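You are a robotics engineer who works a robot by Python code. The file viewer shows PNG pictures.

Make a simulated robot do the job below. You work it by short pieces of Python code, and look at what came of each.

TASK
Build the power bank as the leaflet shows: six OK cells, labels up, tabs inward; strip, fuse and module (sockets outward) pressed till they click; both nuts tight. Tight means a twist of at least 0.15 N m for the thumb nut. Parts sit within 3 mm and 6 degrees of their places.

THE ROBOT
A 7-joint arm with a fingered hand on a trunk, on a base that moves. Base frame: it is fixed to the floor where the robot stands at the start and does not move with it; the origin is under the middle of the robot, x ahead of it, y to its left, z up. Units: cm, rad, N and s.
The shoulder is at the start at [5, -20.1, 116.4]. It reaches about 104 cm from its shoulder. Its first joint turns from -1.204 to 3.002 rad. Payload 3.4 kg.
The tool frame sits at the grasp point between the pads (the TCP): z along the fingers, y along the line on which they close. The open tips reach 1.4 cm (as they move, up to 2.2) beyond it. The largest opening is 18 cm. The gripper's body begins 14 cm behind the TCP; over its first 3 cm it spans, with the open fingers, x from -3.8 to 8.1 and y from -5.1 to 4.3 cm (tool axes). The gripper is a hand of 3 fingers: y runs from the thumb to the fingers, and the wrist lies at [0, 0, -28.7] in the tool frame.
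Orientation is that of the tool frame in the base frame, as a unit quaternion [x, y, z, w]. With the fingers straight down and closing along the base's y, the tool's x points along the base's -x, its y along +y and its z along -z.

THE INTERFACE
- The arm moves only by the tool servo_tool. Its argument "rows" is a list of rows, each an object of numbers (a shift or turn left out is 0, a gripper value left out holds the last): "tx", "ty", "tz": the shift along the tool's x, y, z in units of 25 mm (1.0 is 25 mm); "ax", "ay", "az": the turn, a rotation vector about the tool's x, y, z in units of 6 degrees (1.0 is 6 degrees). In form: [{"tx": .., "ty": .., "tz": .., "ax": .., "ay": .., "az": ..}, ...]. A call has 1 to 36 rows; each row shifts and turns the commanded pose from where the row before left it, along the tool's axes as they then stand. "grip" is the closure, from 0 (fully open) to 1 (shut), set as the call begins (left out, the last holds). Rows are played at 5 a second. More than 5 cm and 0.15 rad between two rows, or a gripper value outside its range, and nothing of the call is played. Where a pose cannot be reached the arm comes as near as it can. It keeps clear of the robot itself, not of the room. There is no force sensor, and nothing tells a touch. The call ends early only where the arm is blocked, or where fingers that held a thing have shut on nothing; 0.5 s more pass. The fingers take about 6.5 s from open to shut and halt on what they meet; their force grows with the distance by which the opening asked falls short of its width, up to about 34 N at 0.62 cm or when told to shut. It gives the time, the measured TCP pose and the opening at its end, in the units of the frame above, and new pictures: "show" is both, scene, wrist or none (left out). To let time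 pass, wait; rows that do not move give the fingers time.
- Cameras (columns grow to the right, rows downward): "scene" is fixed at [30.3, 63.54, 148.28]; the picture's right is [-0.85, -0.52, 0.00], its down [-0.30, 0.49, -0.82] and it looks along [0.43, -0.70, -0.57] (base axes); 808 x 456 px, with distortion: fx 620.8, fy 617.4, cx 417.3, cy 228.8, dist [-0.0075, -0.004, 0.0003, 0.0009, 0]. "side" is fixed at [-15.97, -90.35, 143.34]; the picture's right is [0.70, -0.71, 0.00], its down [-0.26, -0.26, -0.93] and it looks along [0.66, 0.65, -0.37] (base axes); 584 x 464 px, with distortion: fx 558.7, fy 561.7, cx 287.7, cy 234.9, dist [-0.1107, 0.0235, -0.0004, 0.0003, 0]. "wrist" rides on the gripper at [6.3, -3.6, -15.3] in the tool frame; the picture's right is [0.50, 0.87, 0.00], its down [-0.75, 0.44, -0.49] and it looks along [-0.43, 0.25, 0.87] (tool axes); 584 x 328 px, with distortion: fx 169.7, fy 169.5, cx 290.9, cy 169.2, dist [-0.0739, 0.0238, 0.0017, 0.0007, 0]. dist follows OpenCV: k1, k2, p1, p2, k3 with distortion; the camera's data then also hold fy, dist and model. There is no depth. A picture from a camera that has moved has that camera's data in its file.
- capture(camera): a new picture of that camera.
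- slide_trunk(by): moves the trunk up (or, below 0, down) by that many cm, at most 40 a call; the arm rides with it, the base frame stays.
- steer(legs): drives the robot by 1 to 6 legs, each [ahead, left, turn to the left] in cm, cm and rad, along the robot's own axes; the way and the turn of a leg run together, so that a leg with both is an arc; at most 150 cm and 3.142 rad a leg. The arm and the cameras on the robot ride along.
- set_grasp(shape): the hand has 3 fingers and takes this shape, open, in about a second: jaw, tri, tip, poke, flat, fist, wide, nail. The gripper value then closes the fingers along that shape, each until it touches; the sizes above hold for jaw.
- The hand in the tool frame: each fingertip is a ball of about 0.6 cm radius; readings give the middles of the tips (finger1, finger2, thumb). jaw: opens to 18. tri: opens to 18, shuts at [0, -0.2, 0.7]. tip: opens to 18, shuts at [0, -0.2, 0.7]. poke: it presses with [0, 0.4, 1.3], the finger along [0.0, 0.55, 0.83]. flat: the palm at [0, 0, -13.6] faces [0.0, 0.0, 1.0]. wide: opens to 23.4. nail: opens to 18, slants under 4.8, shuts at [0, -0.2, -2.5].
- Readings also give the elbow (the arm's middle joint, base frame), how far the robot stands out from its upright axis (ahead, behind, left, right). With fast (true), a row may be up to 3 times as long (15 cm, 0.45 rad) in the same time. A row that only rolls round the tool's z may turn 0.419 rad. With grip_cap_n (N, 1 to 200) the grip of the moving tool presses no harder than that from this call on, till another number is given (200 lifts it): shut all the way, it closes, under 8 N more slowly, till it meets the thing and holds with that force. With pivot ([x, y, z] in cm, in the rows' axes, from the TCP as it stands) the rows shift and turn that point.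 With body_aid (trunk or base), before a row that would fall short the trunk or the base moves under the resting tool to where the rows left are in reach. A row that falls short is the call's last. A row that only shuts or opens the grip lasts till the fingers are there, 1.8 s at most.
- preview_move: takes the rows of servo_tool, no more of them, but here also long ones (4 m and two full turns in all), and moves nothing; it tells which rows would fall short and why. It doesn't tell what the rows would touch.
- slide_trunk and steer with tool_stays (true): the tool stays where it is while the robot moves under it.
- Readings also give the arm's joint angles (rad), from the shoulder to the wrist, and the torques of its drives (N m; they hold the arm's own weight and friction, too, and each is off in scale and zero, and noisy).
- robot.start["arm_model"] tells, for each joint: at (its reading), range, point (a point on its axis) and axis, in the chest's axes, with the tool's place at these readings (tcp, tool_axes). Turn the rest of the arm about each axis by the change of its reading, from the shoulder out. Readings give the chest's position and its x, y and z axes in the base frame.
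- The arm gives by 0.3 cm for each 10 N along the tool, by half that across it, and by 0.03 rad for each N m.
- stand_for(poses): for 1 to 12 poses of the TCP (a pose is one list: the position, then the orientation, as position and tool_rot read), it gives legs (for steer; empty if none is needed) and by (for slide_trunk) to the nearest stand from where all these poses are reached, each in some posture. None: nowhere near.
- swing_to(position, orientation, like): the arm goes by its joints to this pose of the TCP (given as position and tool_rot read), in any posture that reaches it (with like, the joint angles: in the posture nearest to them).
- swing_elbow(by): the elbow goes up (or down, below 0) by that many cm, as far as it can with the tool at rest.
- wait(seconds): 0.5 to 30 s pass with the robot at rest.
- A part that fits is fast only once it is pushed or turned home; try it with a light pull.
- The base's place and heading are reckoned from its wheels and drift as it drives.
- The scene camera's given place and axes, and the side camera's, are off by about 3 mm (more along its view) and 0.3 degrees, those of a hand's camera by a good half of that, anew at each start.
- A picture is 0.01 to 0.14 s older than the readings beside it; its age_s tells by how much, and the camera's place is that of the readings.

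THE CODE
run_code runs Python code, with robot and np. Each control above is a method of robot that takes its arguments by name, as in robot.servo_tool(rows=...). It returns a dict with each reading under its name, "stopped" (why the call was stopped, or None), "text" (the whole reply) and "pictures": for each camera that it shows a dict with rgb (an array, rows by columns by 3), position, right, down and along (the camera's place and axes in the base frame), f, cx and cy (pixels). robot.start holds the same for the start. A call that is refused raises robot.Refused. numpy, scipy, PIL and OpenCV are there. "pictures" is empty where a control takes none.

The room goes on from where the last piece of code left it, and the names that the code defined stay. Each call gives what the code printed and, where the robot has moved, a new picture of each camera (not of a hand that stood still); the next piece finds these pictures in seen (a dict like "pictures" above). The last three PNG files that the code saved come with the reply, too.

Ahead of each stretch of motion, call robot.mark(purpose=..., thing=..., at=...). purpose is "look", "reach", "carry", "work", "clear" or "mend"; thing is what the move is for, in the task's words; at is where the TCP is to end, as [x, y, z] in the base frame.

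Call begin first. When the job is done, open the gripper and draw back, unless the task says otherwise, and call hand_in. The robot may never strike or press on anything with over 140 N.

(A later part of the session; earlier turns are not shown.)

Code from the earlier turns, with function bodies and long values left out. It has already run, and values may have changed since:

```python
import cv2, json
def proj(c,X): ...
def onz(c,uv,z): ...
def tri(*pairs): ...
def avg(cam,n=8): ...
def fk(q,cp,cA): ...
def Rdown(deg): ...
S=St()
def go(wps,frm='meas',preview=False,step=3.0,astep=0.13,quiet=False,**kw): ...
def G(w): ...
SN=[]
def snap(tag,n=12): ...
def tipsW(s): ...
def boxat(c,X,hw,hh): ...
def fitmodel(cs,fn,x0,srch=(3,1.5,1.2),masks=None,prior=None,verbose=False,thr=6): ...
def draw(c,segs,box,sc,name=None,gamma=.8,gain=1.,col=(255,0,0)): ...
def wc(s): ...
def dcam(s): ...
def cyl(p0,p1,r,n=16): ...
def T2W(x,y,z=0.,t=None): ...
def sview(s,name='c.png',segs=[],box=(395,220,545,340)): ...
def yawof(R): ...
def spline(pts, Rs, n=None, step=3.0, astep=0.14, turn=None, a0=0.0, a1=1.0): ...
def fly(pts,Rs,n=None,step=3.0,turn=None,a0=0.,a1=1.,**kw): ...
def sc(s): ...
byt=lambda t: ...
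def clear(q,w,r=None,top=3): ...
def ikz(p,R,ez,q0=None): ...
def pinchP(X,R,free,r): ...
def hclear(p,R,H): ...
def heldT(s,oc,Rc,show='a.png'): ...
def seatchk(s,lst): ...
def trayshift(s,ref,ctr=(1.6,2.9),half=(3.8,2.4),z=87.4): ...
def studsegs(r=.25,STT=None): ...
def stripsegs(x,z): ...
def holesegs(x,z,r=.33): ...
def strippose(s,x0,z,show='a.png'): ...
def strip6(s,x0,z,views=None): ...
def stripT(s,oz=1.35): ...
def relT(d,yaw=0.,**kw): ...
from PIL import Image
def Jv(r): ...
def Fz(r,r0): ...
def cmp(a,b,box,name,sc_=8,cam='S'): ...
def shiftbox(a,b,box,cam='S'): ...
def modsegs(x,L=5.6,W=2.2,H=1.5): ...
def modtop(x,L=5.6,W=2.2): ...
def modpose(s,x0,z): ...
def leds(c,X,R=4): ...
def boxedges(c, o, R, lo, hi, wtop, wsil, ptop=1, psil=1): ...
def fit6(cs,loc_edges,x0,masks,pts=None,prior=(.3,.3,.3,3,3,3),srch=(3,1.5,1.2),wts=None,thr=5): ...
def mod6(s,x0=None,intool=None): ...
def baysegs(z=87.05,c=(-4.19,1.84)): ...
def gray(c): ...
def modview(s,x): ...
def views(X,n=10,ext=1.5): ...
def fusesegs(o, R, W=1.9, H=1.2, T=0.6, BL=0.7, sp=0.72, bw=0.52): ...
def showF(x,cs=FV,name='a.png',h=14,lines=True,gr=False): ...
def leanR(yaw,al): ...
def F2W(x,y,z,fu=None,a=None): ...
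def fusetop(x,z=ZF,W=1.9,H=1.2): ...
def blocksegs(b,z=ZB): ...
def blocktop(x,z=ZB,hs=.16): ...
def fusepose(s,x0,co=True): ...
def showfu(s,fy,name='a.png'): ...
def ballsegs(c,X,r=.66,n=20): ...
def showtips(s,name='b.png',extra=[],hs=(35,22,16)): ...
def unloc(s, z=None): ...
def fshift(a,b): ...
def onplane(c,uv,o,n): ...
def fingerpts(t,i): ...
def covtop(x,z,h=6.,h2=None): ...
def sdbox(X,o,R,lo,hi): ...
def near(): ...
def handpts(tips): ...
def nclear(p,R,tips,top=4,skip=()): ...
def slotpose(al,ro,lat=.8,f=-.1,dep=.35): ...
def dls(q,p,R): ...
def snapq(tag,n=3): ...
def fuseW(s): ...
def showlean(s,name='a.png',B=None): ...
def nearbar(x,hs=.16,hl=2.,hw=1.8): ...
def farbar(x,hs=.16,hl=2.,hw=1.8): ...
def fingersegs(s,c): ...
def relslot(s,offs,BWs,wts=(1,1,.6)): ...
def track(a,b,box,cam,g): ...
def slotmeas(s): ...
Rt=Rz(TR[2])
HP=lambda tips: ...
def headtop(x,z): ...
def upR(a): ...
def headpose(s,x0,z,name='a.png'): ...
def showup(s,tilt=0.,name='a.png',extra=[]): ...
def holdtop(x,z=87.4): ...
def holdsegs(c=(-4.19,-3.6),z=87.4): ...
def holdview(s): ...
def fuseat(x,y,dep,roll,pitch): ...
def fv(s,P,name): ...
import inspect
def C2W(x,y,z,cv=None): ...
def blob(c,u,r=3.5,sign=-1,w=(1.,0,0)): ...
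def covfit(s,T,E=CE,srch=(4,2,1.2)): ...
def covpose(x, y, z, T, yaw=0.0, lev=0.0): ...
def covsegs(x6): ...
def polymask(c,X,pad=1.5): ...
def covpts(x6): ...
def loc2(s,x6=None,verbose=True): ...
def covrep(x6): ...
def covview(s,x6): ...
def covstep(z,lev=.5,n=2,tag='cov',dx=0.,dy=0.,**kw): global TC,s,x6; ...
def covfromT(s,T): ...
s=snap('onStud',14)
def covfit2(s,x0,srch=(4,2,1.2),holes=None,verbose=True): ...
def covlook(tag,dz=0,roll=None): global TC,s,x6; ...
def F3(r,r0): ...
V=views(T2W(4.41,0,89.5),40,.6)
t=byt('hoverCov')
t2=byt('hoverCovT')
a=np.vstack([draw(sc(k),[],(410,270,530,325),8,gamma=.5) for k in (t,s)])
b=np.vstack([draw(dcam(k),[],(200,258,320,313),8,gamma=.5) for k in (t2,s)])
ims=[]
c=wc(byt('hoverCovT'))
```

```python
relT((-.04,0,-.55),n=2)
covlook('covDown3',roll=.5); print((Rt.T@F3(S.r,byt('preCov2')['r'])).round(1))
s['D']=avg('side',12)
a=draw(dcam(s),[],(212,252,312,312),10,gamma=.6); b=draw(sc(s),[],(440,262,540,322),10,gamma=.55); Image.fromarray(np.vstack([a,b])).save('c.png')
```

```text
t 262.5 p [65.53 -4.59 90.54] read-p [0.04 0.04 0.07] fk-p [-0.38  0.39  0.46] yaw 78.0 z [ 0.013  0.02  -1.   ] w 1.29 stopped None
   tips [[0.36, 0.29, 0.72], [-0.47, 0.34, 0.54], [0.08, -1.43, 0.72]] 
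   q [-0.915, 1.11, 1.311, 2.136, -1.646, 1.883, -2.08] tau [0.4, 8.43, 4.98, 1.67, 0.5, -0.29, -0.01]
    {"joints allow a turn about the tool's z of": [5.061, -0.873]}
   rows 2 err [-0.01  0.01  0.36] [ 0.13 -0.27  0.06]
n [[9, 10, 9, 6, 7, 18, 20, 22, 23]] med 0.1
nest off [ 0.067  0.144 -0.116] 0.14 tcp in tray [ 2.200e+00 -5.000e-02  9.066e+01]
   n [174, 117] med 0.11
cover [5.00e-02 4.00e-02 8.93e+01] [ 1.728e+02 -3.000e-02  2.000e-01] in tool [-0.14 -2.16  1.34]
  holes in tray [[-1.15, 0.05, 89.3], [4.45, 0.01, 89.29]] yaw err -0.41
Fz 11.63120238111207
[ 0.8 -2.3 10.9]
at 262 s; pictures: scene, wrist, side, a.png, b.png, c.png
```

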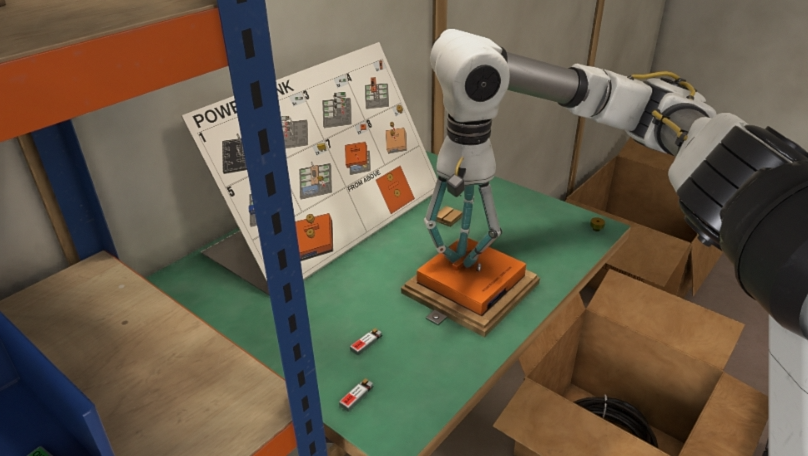

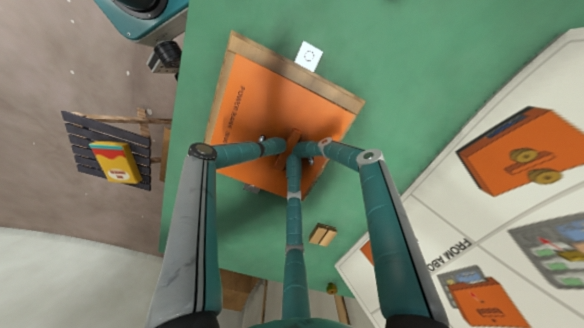

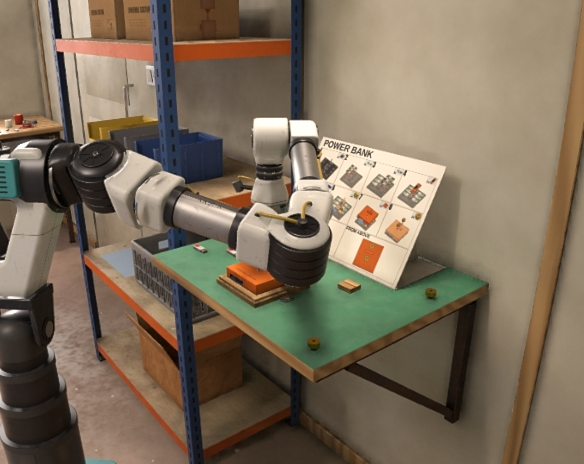

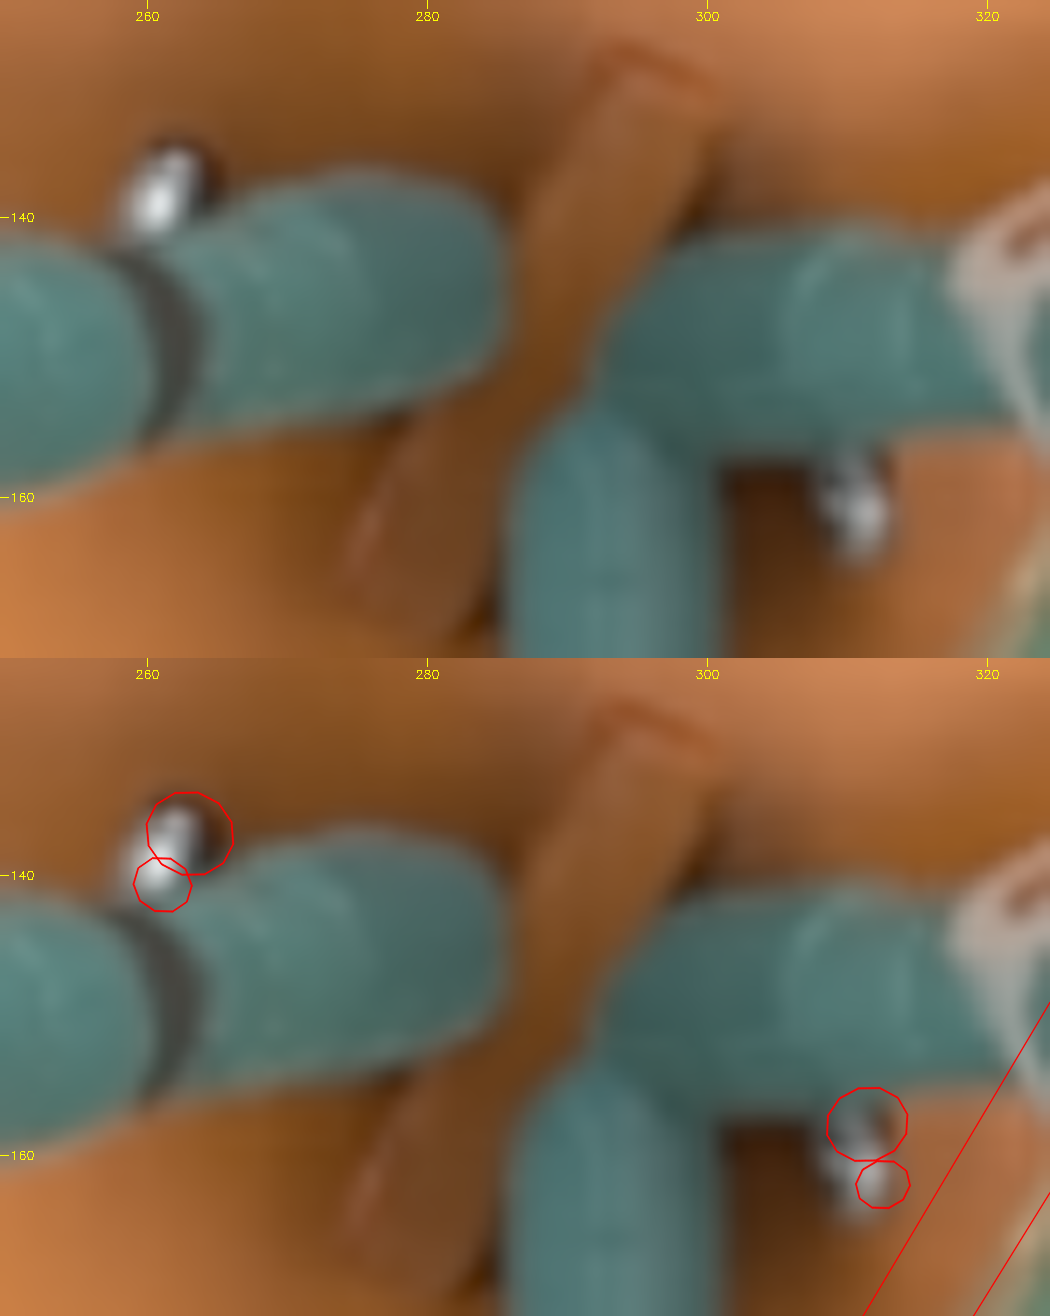

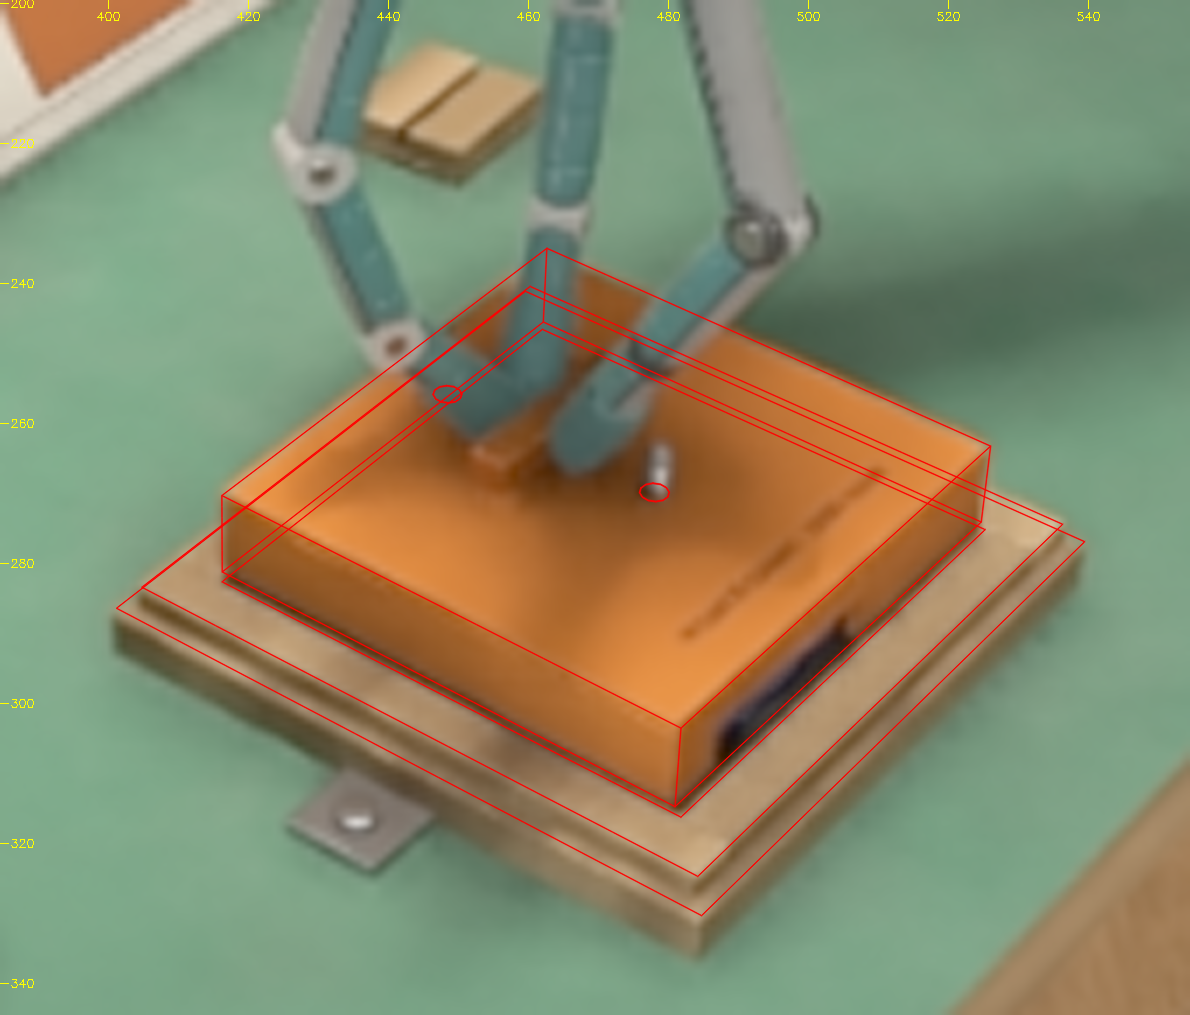

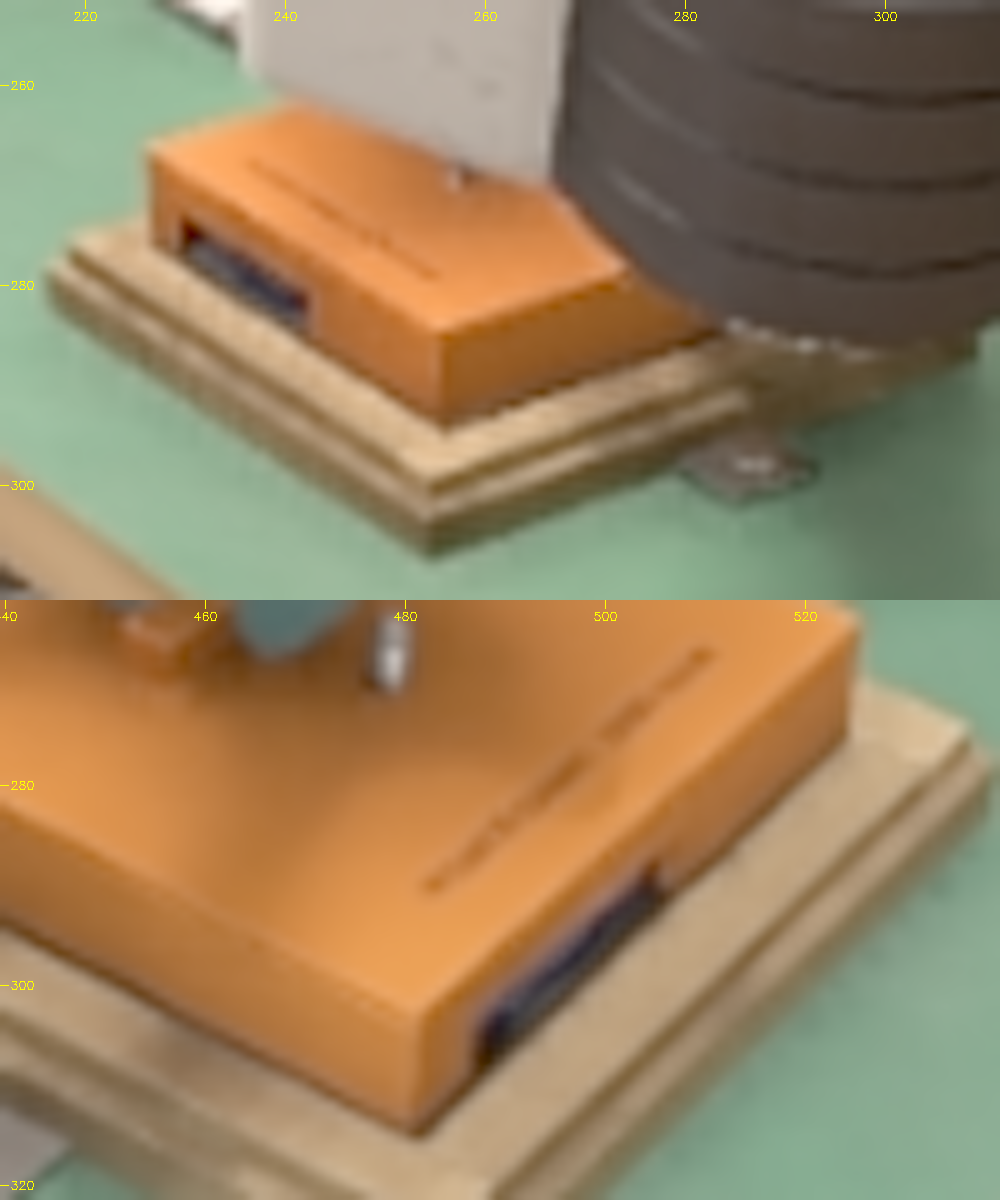

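```python
NA=np.array([51.6,-30.5,87.05]); NB=np.array([84.3,-34.8,87.05])
def nutsegs(top,ax=np.array([0,0,1.]),R1=1.33,H1=1.1,R2=.65,H=1.9): return cyl(top,top-ax*H1,R1,24)[:48]+cyl(top-ax*H1,top-ax*H,R2,16)[:32]+cyl(top,top-ax*.01,.27,12)[:12]
print(views(NA,10,1.6)); print(views(NB,10,1.6))
def tile(c,X,sg,ext=2.2,size=440,gamma=.6):
    h=int(np.ceil(max(np.abs(proj(c,X+ext*np.array([[1,0,0],[0,1,0],[.7,.7,0],[.7,-.7,0]]))-proj(c,X)).max(),6))); k=int(size/2/h)+1
    return cv2.resize(draw(c,sg,boxat(c,X,h,h),k,gamma=gamma),(size,size),interpolation=cv2.INTER_AREA)
for N,nm in ((NA,'a.png'),(NB,'b.png')):
    V=views(N,10,1.6); cs=[wc(SN[V[i][1]]) for i in (0,3)]+[sc(s),dcam(s)]
    Image.fromarray(np.vstack([np.hstack([tile(c,N-[0,0,.9],g) for c in cs]) for g in ([],nutsegs(N))])).save(nm)
```

```text
[(17.3, 117, 'gripCov', [11.0, -2.0, 17.0]), (17.4, 99, 'atFu5', [28.0, 5.0, 16.0]), (17.6, 100, 'atFu6', [28.0, 5.0, 16.0]), (17.6, 101, 'gripFu3', [28.0, 5.0, 16.0]), (18.1, 98, 'hoverFu2', [27.0, 5.0, 17.0]), (20.1, 118, 'liftCov', [11.0, -2.0, 20.0]), (20.6, 102, 'liftFu3', [27.0, 6.0, 19.0]), (32.7, 31, 'at', [26.0, 51.0, 15.0]), (32.7, 32, 'gripD', [26.0, 51.0, 15.0]), (33.8, 30, 'hoverD', [26.0, 51.0, 16.0])]
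[(16.2, 88, 'nailAt2', [-19.0, 15.0, 11.0]), (16.4, 89, 'nailAt3', [-19.0, 15.0, 11.0]), (16.4, 90, 'nailGrip', [-19.0, 15.0, 11.0]), (17.2, 87, 'nailAt', [-20.0, 15.0, 12.0]), (17.9, 91, 'nailLift', [-20.0, 15.0, 13.0]), (19.6, 78, 'atFu2', [-19.0, 15.0, 15.0]), (19.7, 82, 'relFu', [-19.0, 15.0, 15.0]), (19.8, 79, 'atFu3', [-19.0, 15.0, 15.0]), (19.8, 80, 'gripFu', [-19.0, 15.0, 15.0]), (20.0, 83, 'atFu4', [-19.0, 15.0, 15.0])]
at 262 s; pictures: a.png, b.png
```

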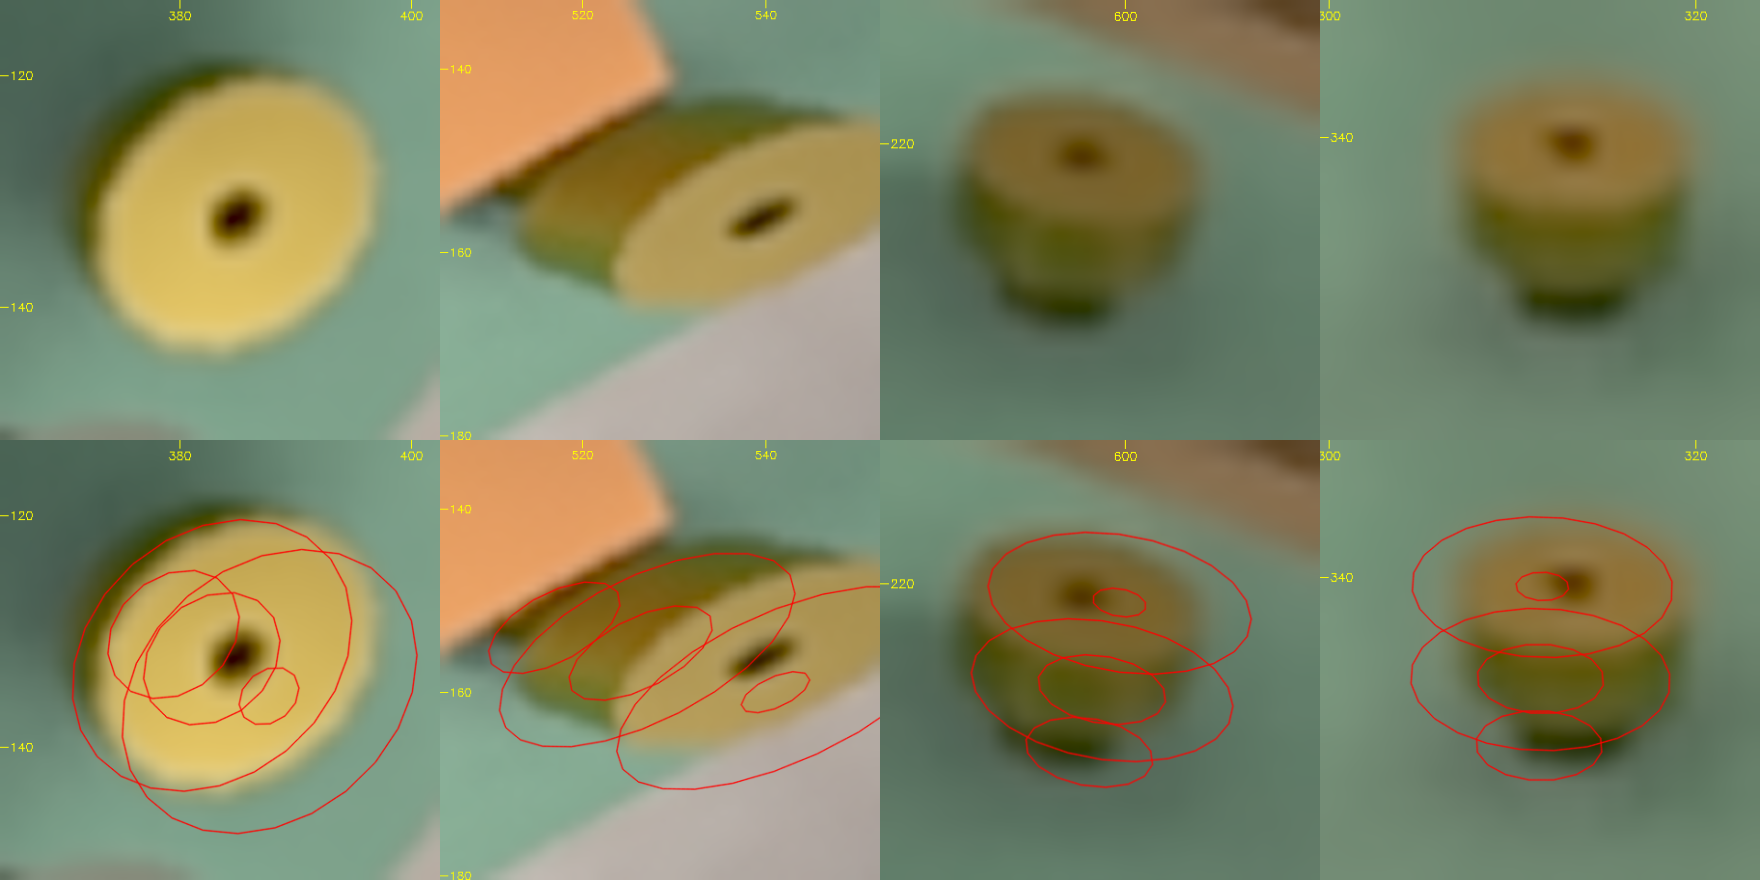

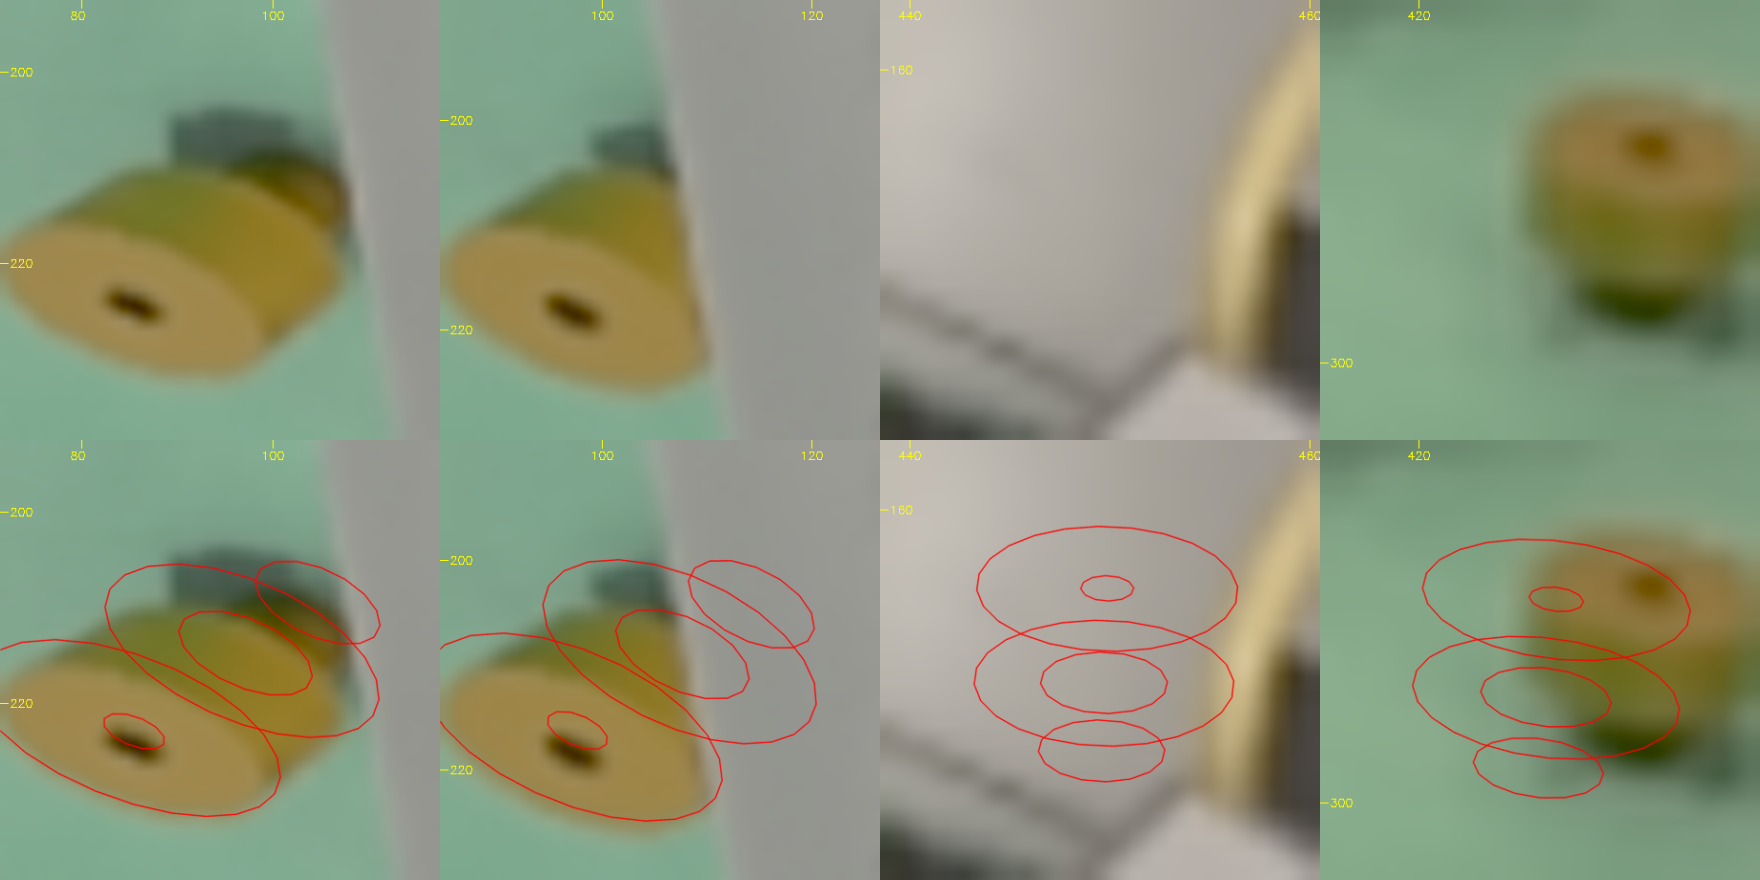

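```python
c1=wc(byt('gripCov')); c2=wc(byt('gripFu3')); c3=sc(s); c4=dcam(s)
U=[blob(c1,(385,132)),blob(c2,(539.5,156),4.5),blob(c3,(597.5,220.5),2),blob(c4,(313.2,340.3),2)]; print(U)
print(tri((c1,U[0]),(c2,U[1])),tri((c1,U[0]),(c3,U[2]),(c4,U[3])),onz(c1,U[0],86.95))
NA=onz(c1,U[0],86.95)
d1=wc(byt('nailAt2')); d3=sc(byt('hoverCov'))
UB=[blob(d1,(85.3,224.3)),blob(d3,(447.3,162),1.8),blob(c4,(431,289.7),2)]; print(UB,tri((d1,UB[0]),(d3,UB[1]),(c4,UB[2])),[onz(c,u,86.95) for c,u in zip((d1,d3,c4),UB)])
NB=tri((d1,UB[0]),(d3,UB[1]),(c4,UB[2]))[0]
def nutsegs(top,ax=np.array([0,0,1.]),R1=1.2,H1=1.0,R2=.6,H=1.8): return cyl(top,top-ax*H1,R1,24)[:48]+cyl(top-ax*H1,top-ax*H,R2,16)[:32]+cyl(top,top-ax*.01,.25,12)[:12]
Image.fromarray(np.vstack([np.hstack([tile(c,NA-[0,0,.9],nutsegs(onz(c,u,86.95))) for c,u in zip((c1,c2,c3,c4),U)]),np.hstack([tile(c,NB-[0,0,.9],nutsegs(onz(c,u,86.95))) for c,u in zip((d1,d3,c4,c4),UB+UB[2:])])])).save('a.png')
for yw in (380,400,420,435):
    R=Rdown(yw); q=np.array(S.r['joint angles']); pa=np.r_[NA[:2],87.3]
    for w in spline([S.p+[0,0,4],pa+[0,0,6],pa],R,n=14,turn=yw-438): q=dls(q,w[0],w[1])
    print('A',yw,q.round(2),clear(q,4.),fk(q,S.r['chest position'],S.r['chest axes'])[2][3].round(0))
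for yw in range(120,460,30):
    R=Rdown(yw); pb=np.r_[NB[:2],87.3]; q,e=ikz(pb,R,108); print('B',yw,q.round(2),round(e,2),clear(q,4.))
```

```text
[array([385.01893884, 132.22826568]), array([539.63085791, 156.38769399]), array([597.47884346, 220.7083921 ]), array([313.28528793, 340.34124727])]
(array([ 51.9888226 , -30.72047349,  86.92992712]), [0.0, 0.0]) (array([ 51.98495899, -30.64711985,  86.93403627]), [0.07, 0.04, 0.07]) [ 52.00175414 -30.72326198  86.95      ]
[array([ 85.49264778, 224.50073718]), array([447.60638296, 162.13874099]), array([430.54298399, 290.05722491])] (array([ 85.15125443, -35.30576201,  86.92729876]), [0.2, 0.06, 0.17]) [array([ 84.73365613, -34.98363784,  86.95      ]), array([ 85.14797252, -35.37379616,  86.95      ]), array([ 85.44690001, -35.20447164,  86.95      ])]
A 380 [-1.1   0.4   1.67  2.02 -1.79  1.94 -1.97] [(8.5, 'elbow', 'bench'), (11.0, 'upper', 'bench'), (13.5, 'hand', 'bench')] [ 18. -32. 104.]
A 400 [-1.11  0.4   1.67  2.02 -1.78  1.93 -2.32] [(8.7, 'elbow', 'bench'), (11.2, 'upper', 'bench'), (13.5, 'hand', 'bench')] [ 18. -32. 105.]
A 420 [-1.12  0.4   1.67  2.02 -1.78  1.92 -2.66] [(8.9, 'elbow', 'bench'), (11.4, 'upper', 'bench'), (13.5, 'hand', 'bench')] [ 18. -32. 105.]
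A 435 [-1.12  0.4   1.67  2.02 -1.78  1.92 -2.92] [(9.1, 'elbow', 'bench'), (11.6, 'upper', 'bench'), (13.5, 'hand', 'bench')] [ 18. -32. 105.]
B 120 [-0.59  1.22  1.3   0.96 -2.15  1.86 -3.94] 0.0 [(0.6, 'f0', 'leaf'), (4.0, 'hand', 'leaf'), (7.4, 'f1', 'leaf')]
B 150 [-0.59  1.22  1.3   0.96 -2.15  1.86 -4.47] 0.0 [(2.4, 'f0', 'leaf'), (4.0, 'hand', 'leaf'), (5.6, 'f1', 'leaf')]
B 180 [-0.59  1.22  1.3   0.96 -2.15  1.86 -4.99] 0.0 [(3.4, 'f1', 'leaf'), (3.9, 'hand', 'leaf'), (4.5, 'f0', 'leaf')]
B 210 [-0.59  1.22  1.3   0.96 -2.15  1.86 -5.51] 0.0 [(1.1, 'f1', 'leaf'), (3.5, 'hand', 'leaf'), (6.4, 'f0', 'leaf')]
B 240 [-0.59  1.22  1.3   0.96 -2.15  1.86 -6.04] 0.0 [(0.6, 'f1', 'leaf'), (4.0, 'hand', 'leaf'), (7.4, 'f2', 'leaf')]
B 270 [-0.59  1.22  1.3   0.96 -2.15  1.86 -0.28] 0.0 [(2.4, 'f1', 'leaf'), (4.0, 'hand', 'leaf'), (5.6, 'f2', 'leaf')]
B 300 [-0.59  1.22  1.3   0.96 -2.15  1.86 -0.8 ] 0.0 [(3.4, 'f2', 'leaf'), (3.9, 'hand', 'leaf'), (4.5, 'f1', 'leaf')]
B 330 [-0.59  1.22  1.3   0.96 -2.15  1.86 -1.33] 0.0 [(1.1, 'f2', 'leaf'), (3.5, 'hand', 'leaf'), (4.3, 'cam', 'leaf')]
B 360 [-0.59  1.22  1.3   0.96 -2.15  1.86 -1.85] 0.0 [(0.5, 'cam', 'leaf'), (0.6, 'f2', 'leaf'), (4.0, 'hand', 'leaf')]
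B 390 [-0.59  1.22  1.3   0.96 -2.15  1.86 -2.37] 0.0 [(0.6, 'cam', 'leaf'), (2.4, 'f2', 'leaf'), (4.0, 'hand', 'leaf')]
B 420 [-0.59  1.22  1.3   0.96 -2.15  1.86 -2.9 ] 0.0 [(3.4, 'f0', 'leaf'), (3.9, 'hand', 'leaf'), (4.0, 'cam', 'leaf')]
B 450 [-0.59  1.22  1.3   0.96 -2.15  1.86 -3.42] 0.0 [(1.1, 'f0', 'leaf'), (3.5, 'hand', 'leaf'), (6.4, 'f2', 'leaf')]
at 262 s; pictures: a.png
```

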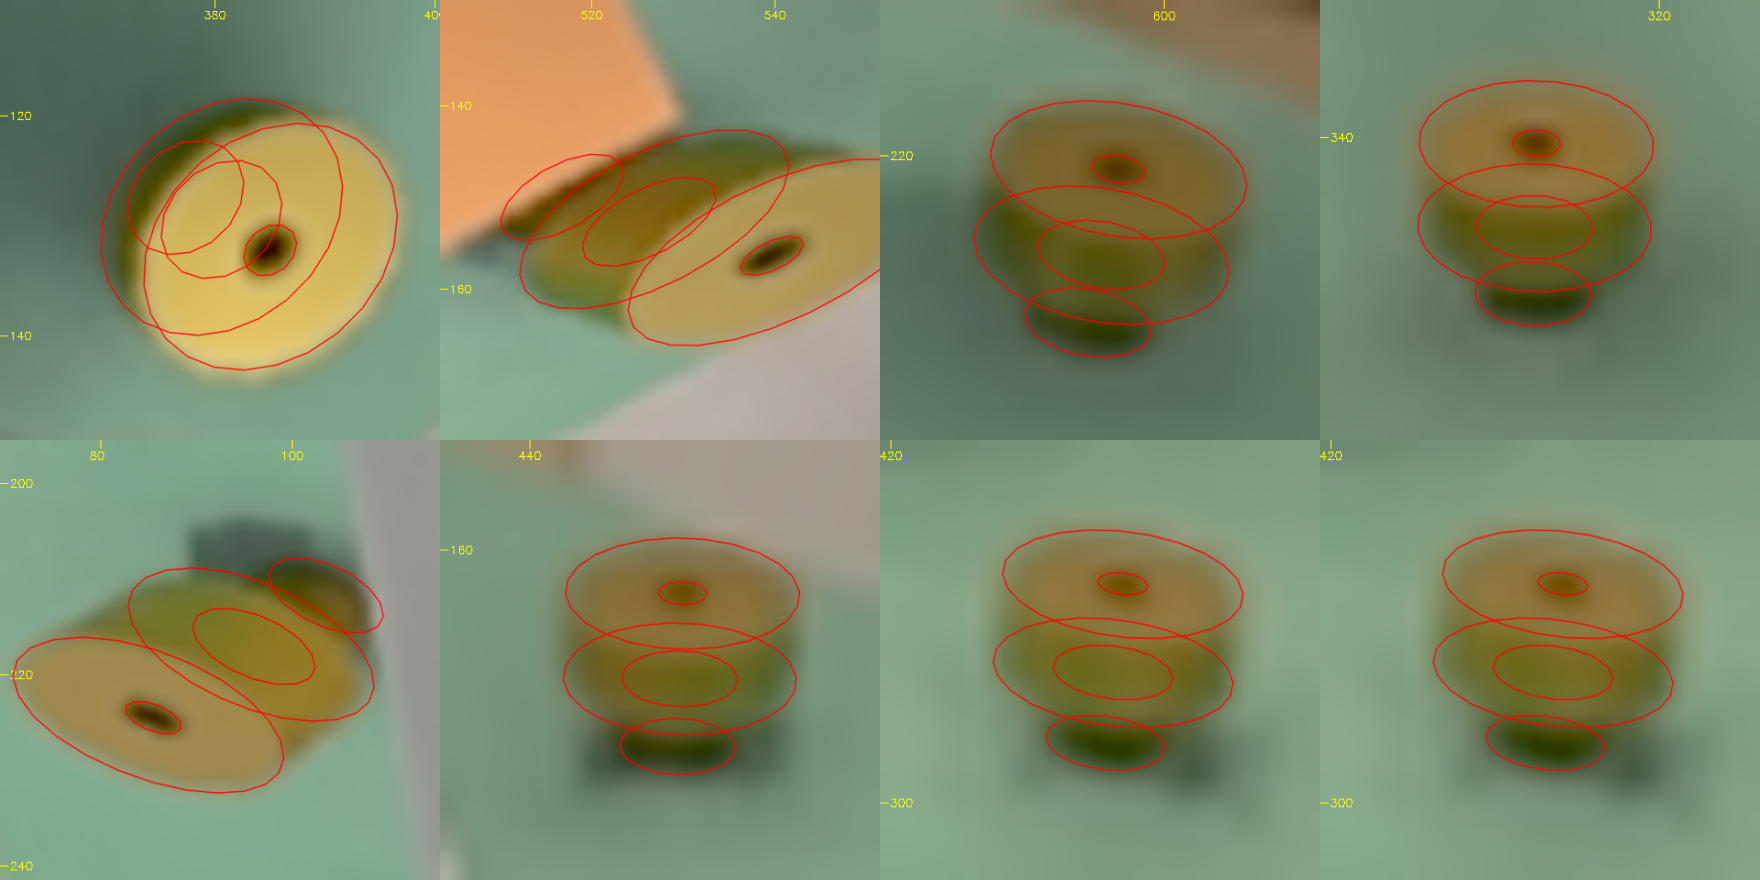

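```python
p=S.p.copy()
robot.mark(purpose='clear',thing='cover',at=[float(v) for v in p+[0,-.2,2.8]])
go([(p+[-.03,0,.25],None),(p+[-.05,0,.35],None),(p+[-.05,0,.4],None),(p+[-.05,0,.7],None),(p+[-.05,0,1.6],None),(p+[-.1,-.2,3.1],None)],grip=G(2.5))
s1=snap('covFree',10)
Ra=Rdown(415); pa=np.r_[NA[:2],89.6]
robot.mark(purpose='reach',thing='thumb nut',at=[float(NA[0]),float(NA[1]),87.25])
fly([S.p+[-1.5,-3,2.],pa+[1.5,3,2.5],pa],Ra,n=13,grip=G(4.0))
s=snap('hoverNA',12); c=wc(s); u=blob(c,proj(c,NA)); print(u,proj(c,NA),onz(c,u,86.95))
Image.fromarray(np.hstack([tile(k,NA-[0,0,.5],nutsegs(NA),ext=4,size=600) for k in (c,sc(s),dcam(s))])).save('a.png')
s['S']=avg('scene',12); sview(s,'b.png'); draw(wc(s1),[],(190,30,390,210),6,'c.png')
```

```text
t 264.2 p [65.39 -4.65 93.25] read-p [-0.14  0.1   0.14] fk-p [-0.46  0.3   0.38] yaw 77.9 z [ 0.011  0.019 -1.   ] w 2.51 stopped None
   tips [[1.57, 0.85, 0.74], [-1.56, 0.94, 0.71], [0.01, -1.93, 0.65]] 
   q [-0.89, 1.133, 1.365, 2.133, -1.604, 1.953, -2.061] tau [2.82, 10.84, 8.91, 0.89, 0.7, -0.11, 0.03]
    {"joints allow a turn about the tool's z of": [5.061, -0.873]}
   rows 6 err [-0.04  0.14 -0.4 ] [-0.08  0.13 -0.04]
t 268.0 p [ 51.93 -30.94  89.72] read-p [-0.2   0.04  0.02] fk-p [-0.32  0.04  0.17] yaw 55.4 z [ 0.004  0.002 -1.   ] w 4.01 stopped None
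   tips [[2.2, 1.3, 0.72], [-2.31, 1.34, 0.66], [-0.03, -2.55, 0.7]] 
   q [-1.126, 0.414, 1.728, 2.023, -1.745, 1.963, -2.573] tau [-11.28, 5.63, 8.32, 1.84, 0.65, -0.16, 0.0]
    {"joints allow a turn about the tool's z of": [5.585, -0.349]}
   rows 13 err [-0.07 -0.22  0.12] [ 0.12 -0.23  0.39]
[293.96026008 142.57365128] [292.95564094 143.53019313] [ 52.12244561 -30.61842488  86.95      ]
at 268 s; pictures: scene, wrist, side, a.png, b.png, c.png
```

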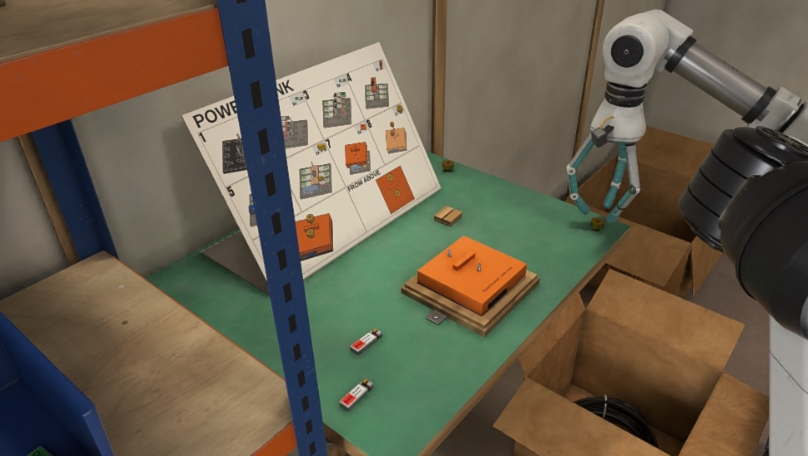

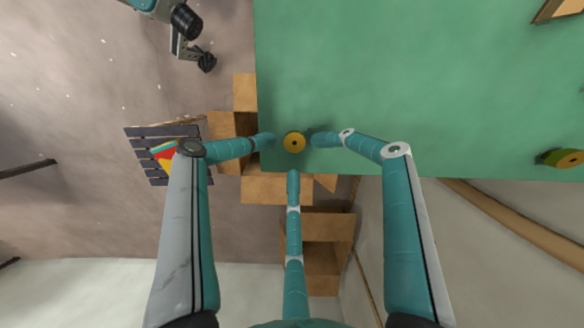

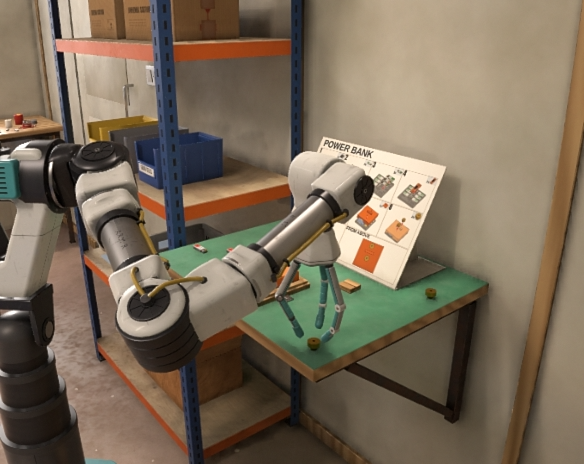

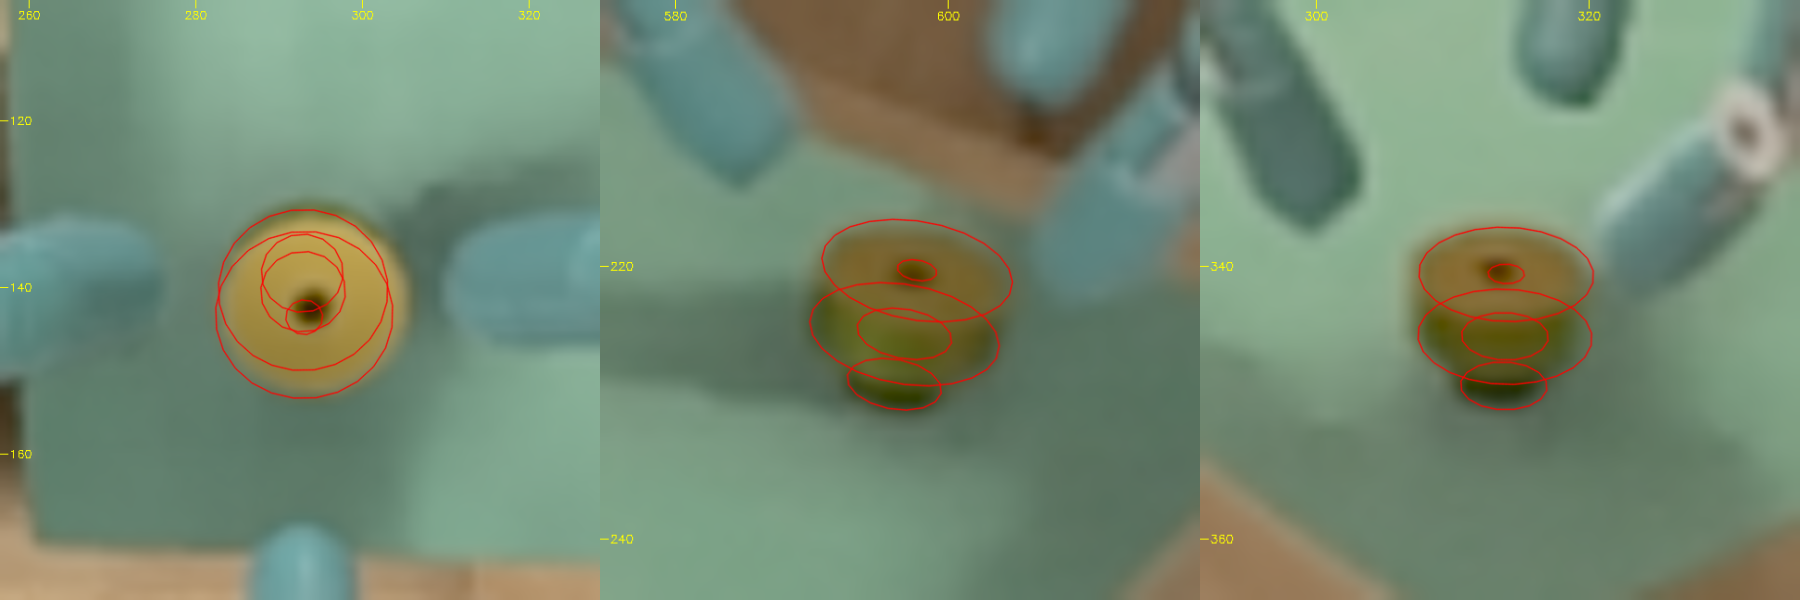

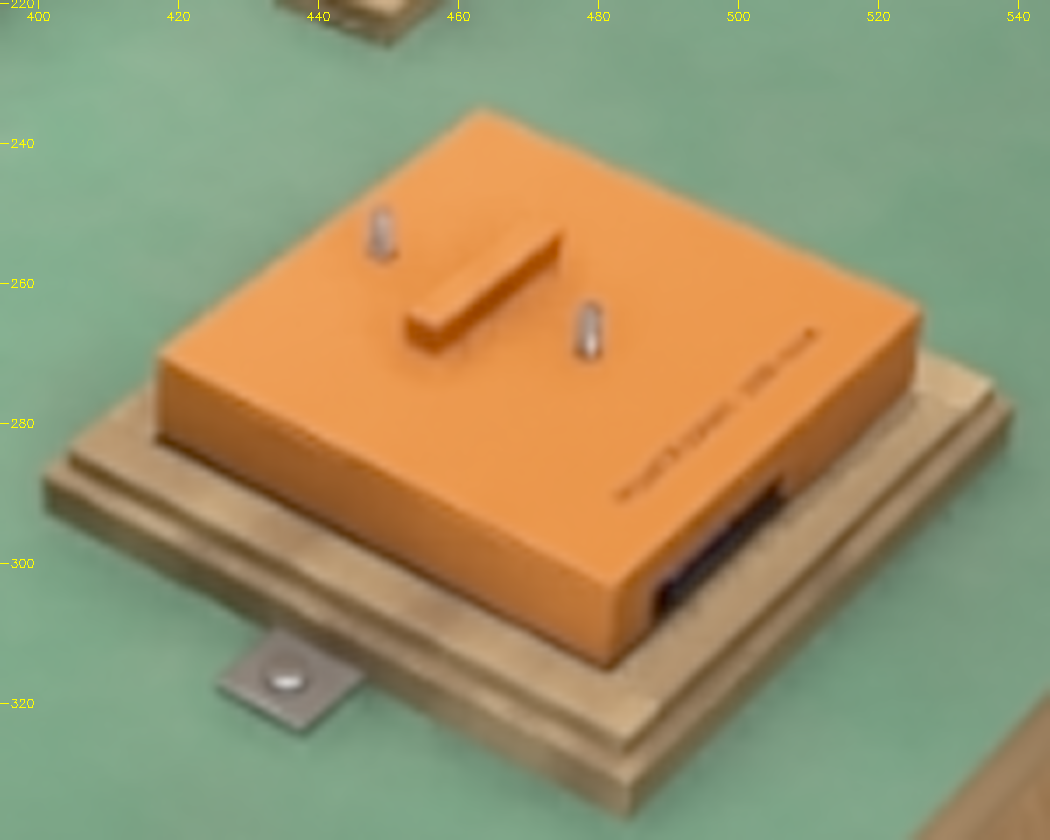

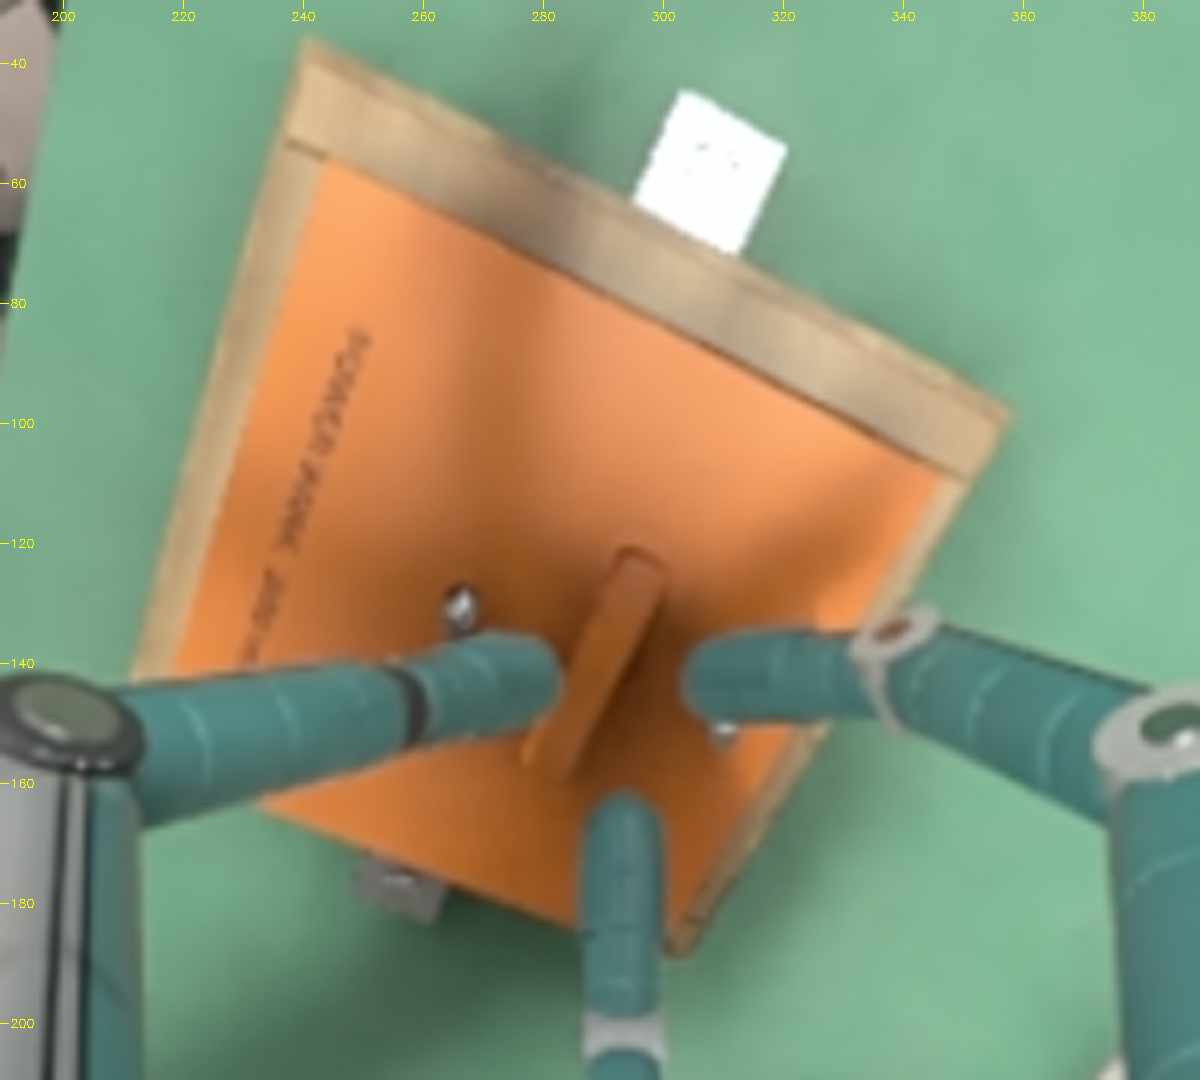

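```python
n=onz(c,u,86.95); pa=np.r_[n[:2],87.25]; Ra=Rdown(yawof(S.R))
go([(pa+[0,0,1.3],Ra),(pa+[0,0,.45],None),(pa,None)])
s=snap('atNA',12); c=wc(s); u=blob(c,proj(c,n)); n=onz(c,u,86.95); print(u,n,'in tool',(S.R.T@(n-S.p)).round(2))
s['S']=avg('scene',8); s['D']=avg('side',8)
def circfit(c,top,R1=1.22,w=(1.,0,0),mask=None,arc=None):
    t=np.linspace(0,2*np.pi,25); fn=lambda x:[(np.array([x[0]+x[2]*np.cos(a),x[1]+x[2]*np.sin(a),top[2]]),np.array([x[0]+x[2]*np.cos(b),x[1]+x[2]*np.sin(b),top[2]]),1,w) for a,b in zip(t[:-1],t[1:])]
    return fitmodel(c,fn,[top[0],top[1],R1],srch=(2,1.2),masks=None if mask is None else [mask])
print(circfit(c,n),circfit(wc(byt('hoverNA')),n),circfit(wc(byt('gripCov')),NA))
Image.fromarray(np.hstack([tile(k,NA-[0,0,.5],nutsegs(n)+ballsegs(k,tipsW(s)) if False else nutsegs(n),ext=4,size=600) for k in (c,sc(s),dcam(s))])).save('a.png')
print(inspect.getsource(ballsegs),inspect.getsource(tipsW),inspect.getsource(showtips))
```

```text
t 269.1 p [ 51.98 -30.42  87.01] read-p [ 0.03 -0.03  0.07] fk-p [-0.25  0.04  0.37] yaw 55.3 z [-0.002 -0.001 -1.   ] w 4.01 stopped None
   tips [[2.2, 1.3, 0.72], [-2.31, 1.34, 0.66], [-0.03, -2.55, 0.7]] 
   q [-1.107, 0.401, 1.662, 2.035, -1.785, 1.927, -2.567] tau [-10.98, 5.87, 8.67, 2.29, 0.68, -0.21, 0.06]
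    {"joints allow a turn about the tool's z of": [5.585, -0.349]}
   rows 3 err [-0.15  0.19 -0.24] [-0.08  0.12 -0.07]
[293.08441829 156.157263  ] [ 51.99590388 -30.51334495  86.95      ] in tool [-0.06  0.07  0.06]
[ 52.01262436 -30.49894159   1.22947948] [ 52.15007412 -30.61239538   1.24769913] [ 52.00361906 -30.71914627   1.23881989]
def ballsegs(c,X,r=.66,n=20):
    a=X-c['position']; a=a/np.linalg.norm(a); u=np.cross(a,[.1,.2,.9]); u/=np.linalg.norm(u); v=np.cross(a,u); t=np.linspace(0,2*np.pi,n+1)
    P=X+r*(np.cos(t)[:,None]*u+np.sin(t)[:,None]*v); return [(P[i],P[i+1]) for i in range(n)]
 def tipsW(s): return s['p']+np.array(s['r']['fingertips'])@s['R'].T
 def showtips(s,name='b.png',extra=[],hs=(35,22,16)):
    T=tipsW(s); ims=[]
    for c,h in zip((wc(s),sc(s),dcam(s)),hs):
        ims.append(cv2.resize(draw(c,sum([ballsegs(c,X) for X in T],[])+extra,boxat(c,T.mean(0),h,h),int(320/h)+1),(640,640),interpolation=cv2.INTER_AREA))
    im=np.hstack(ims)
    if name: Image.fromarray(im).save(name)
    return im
at 269 s; pictures: scene, wrist, side, a.png
```

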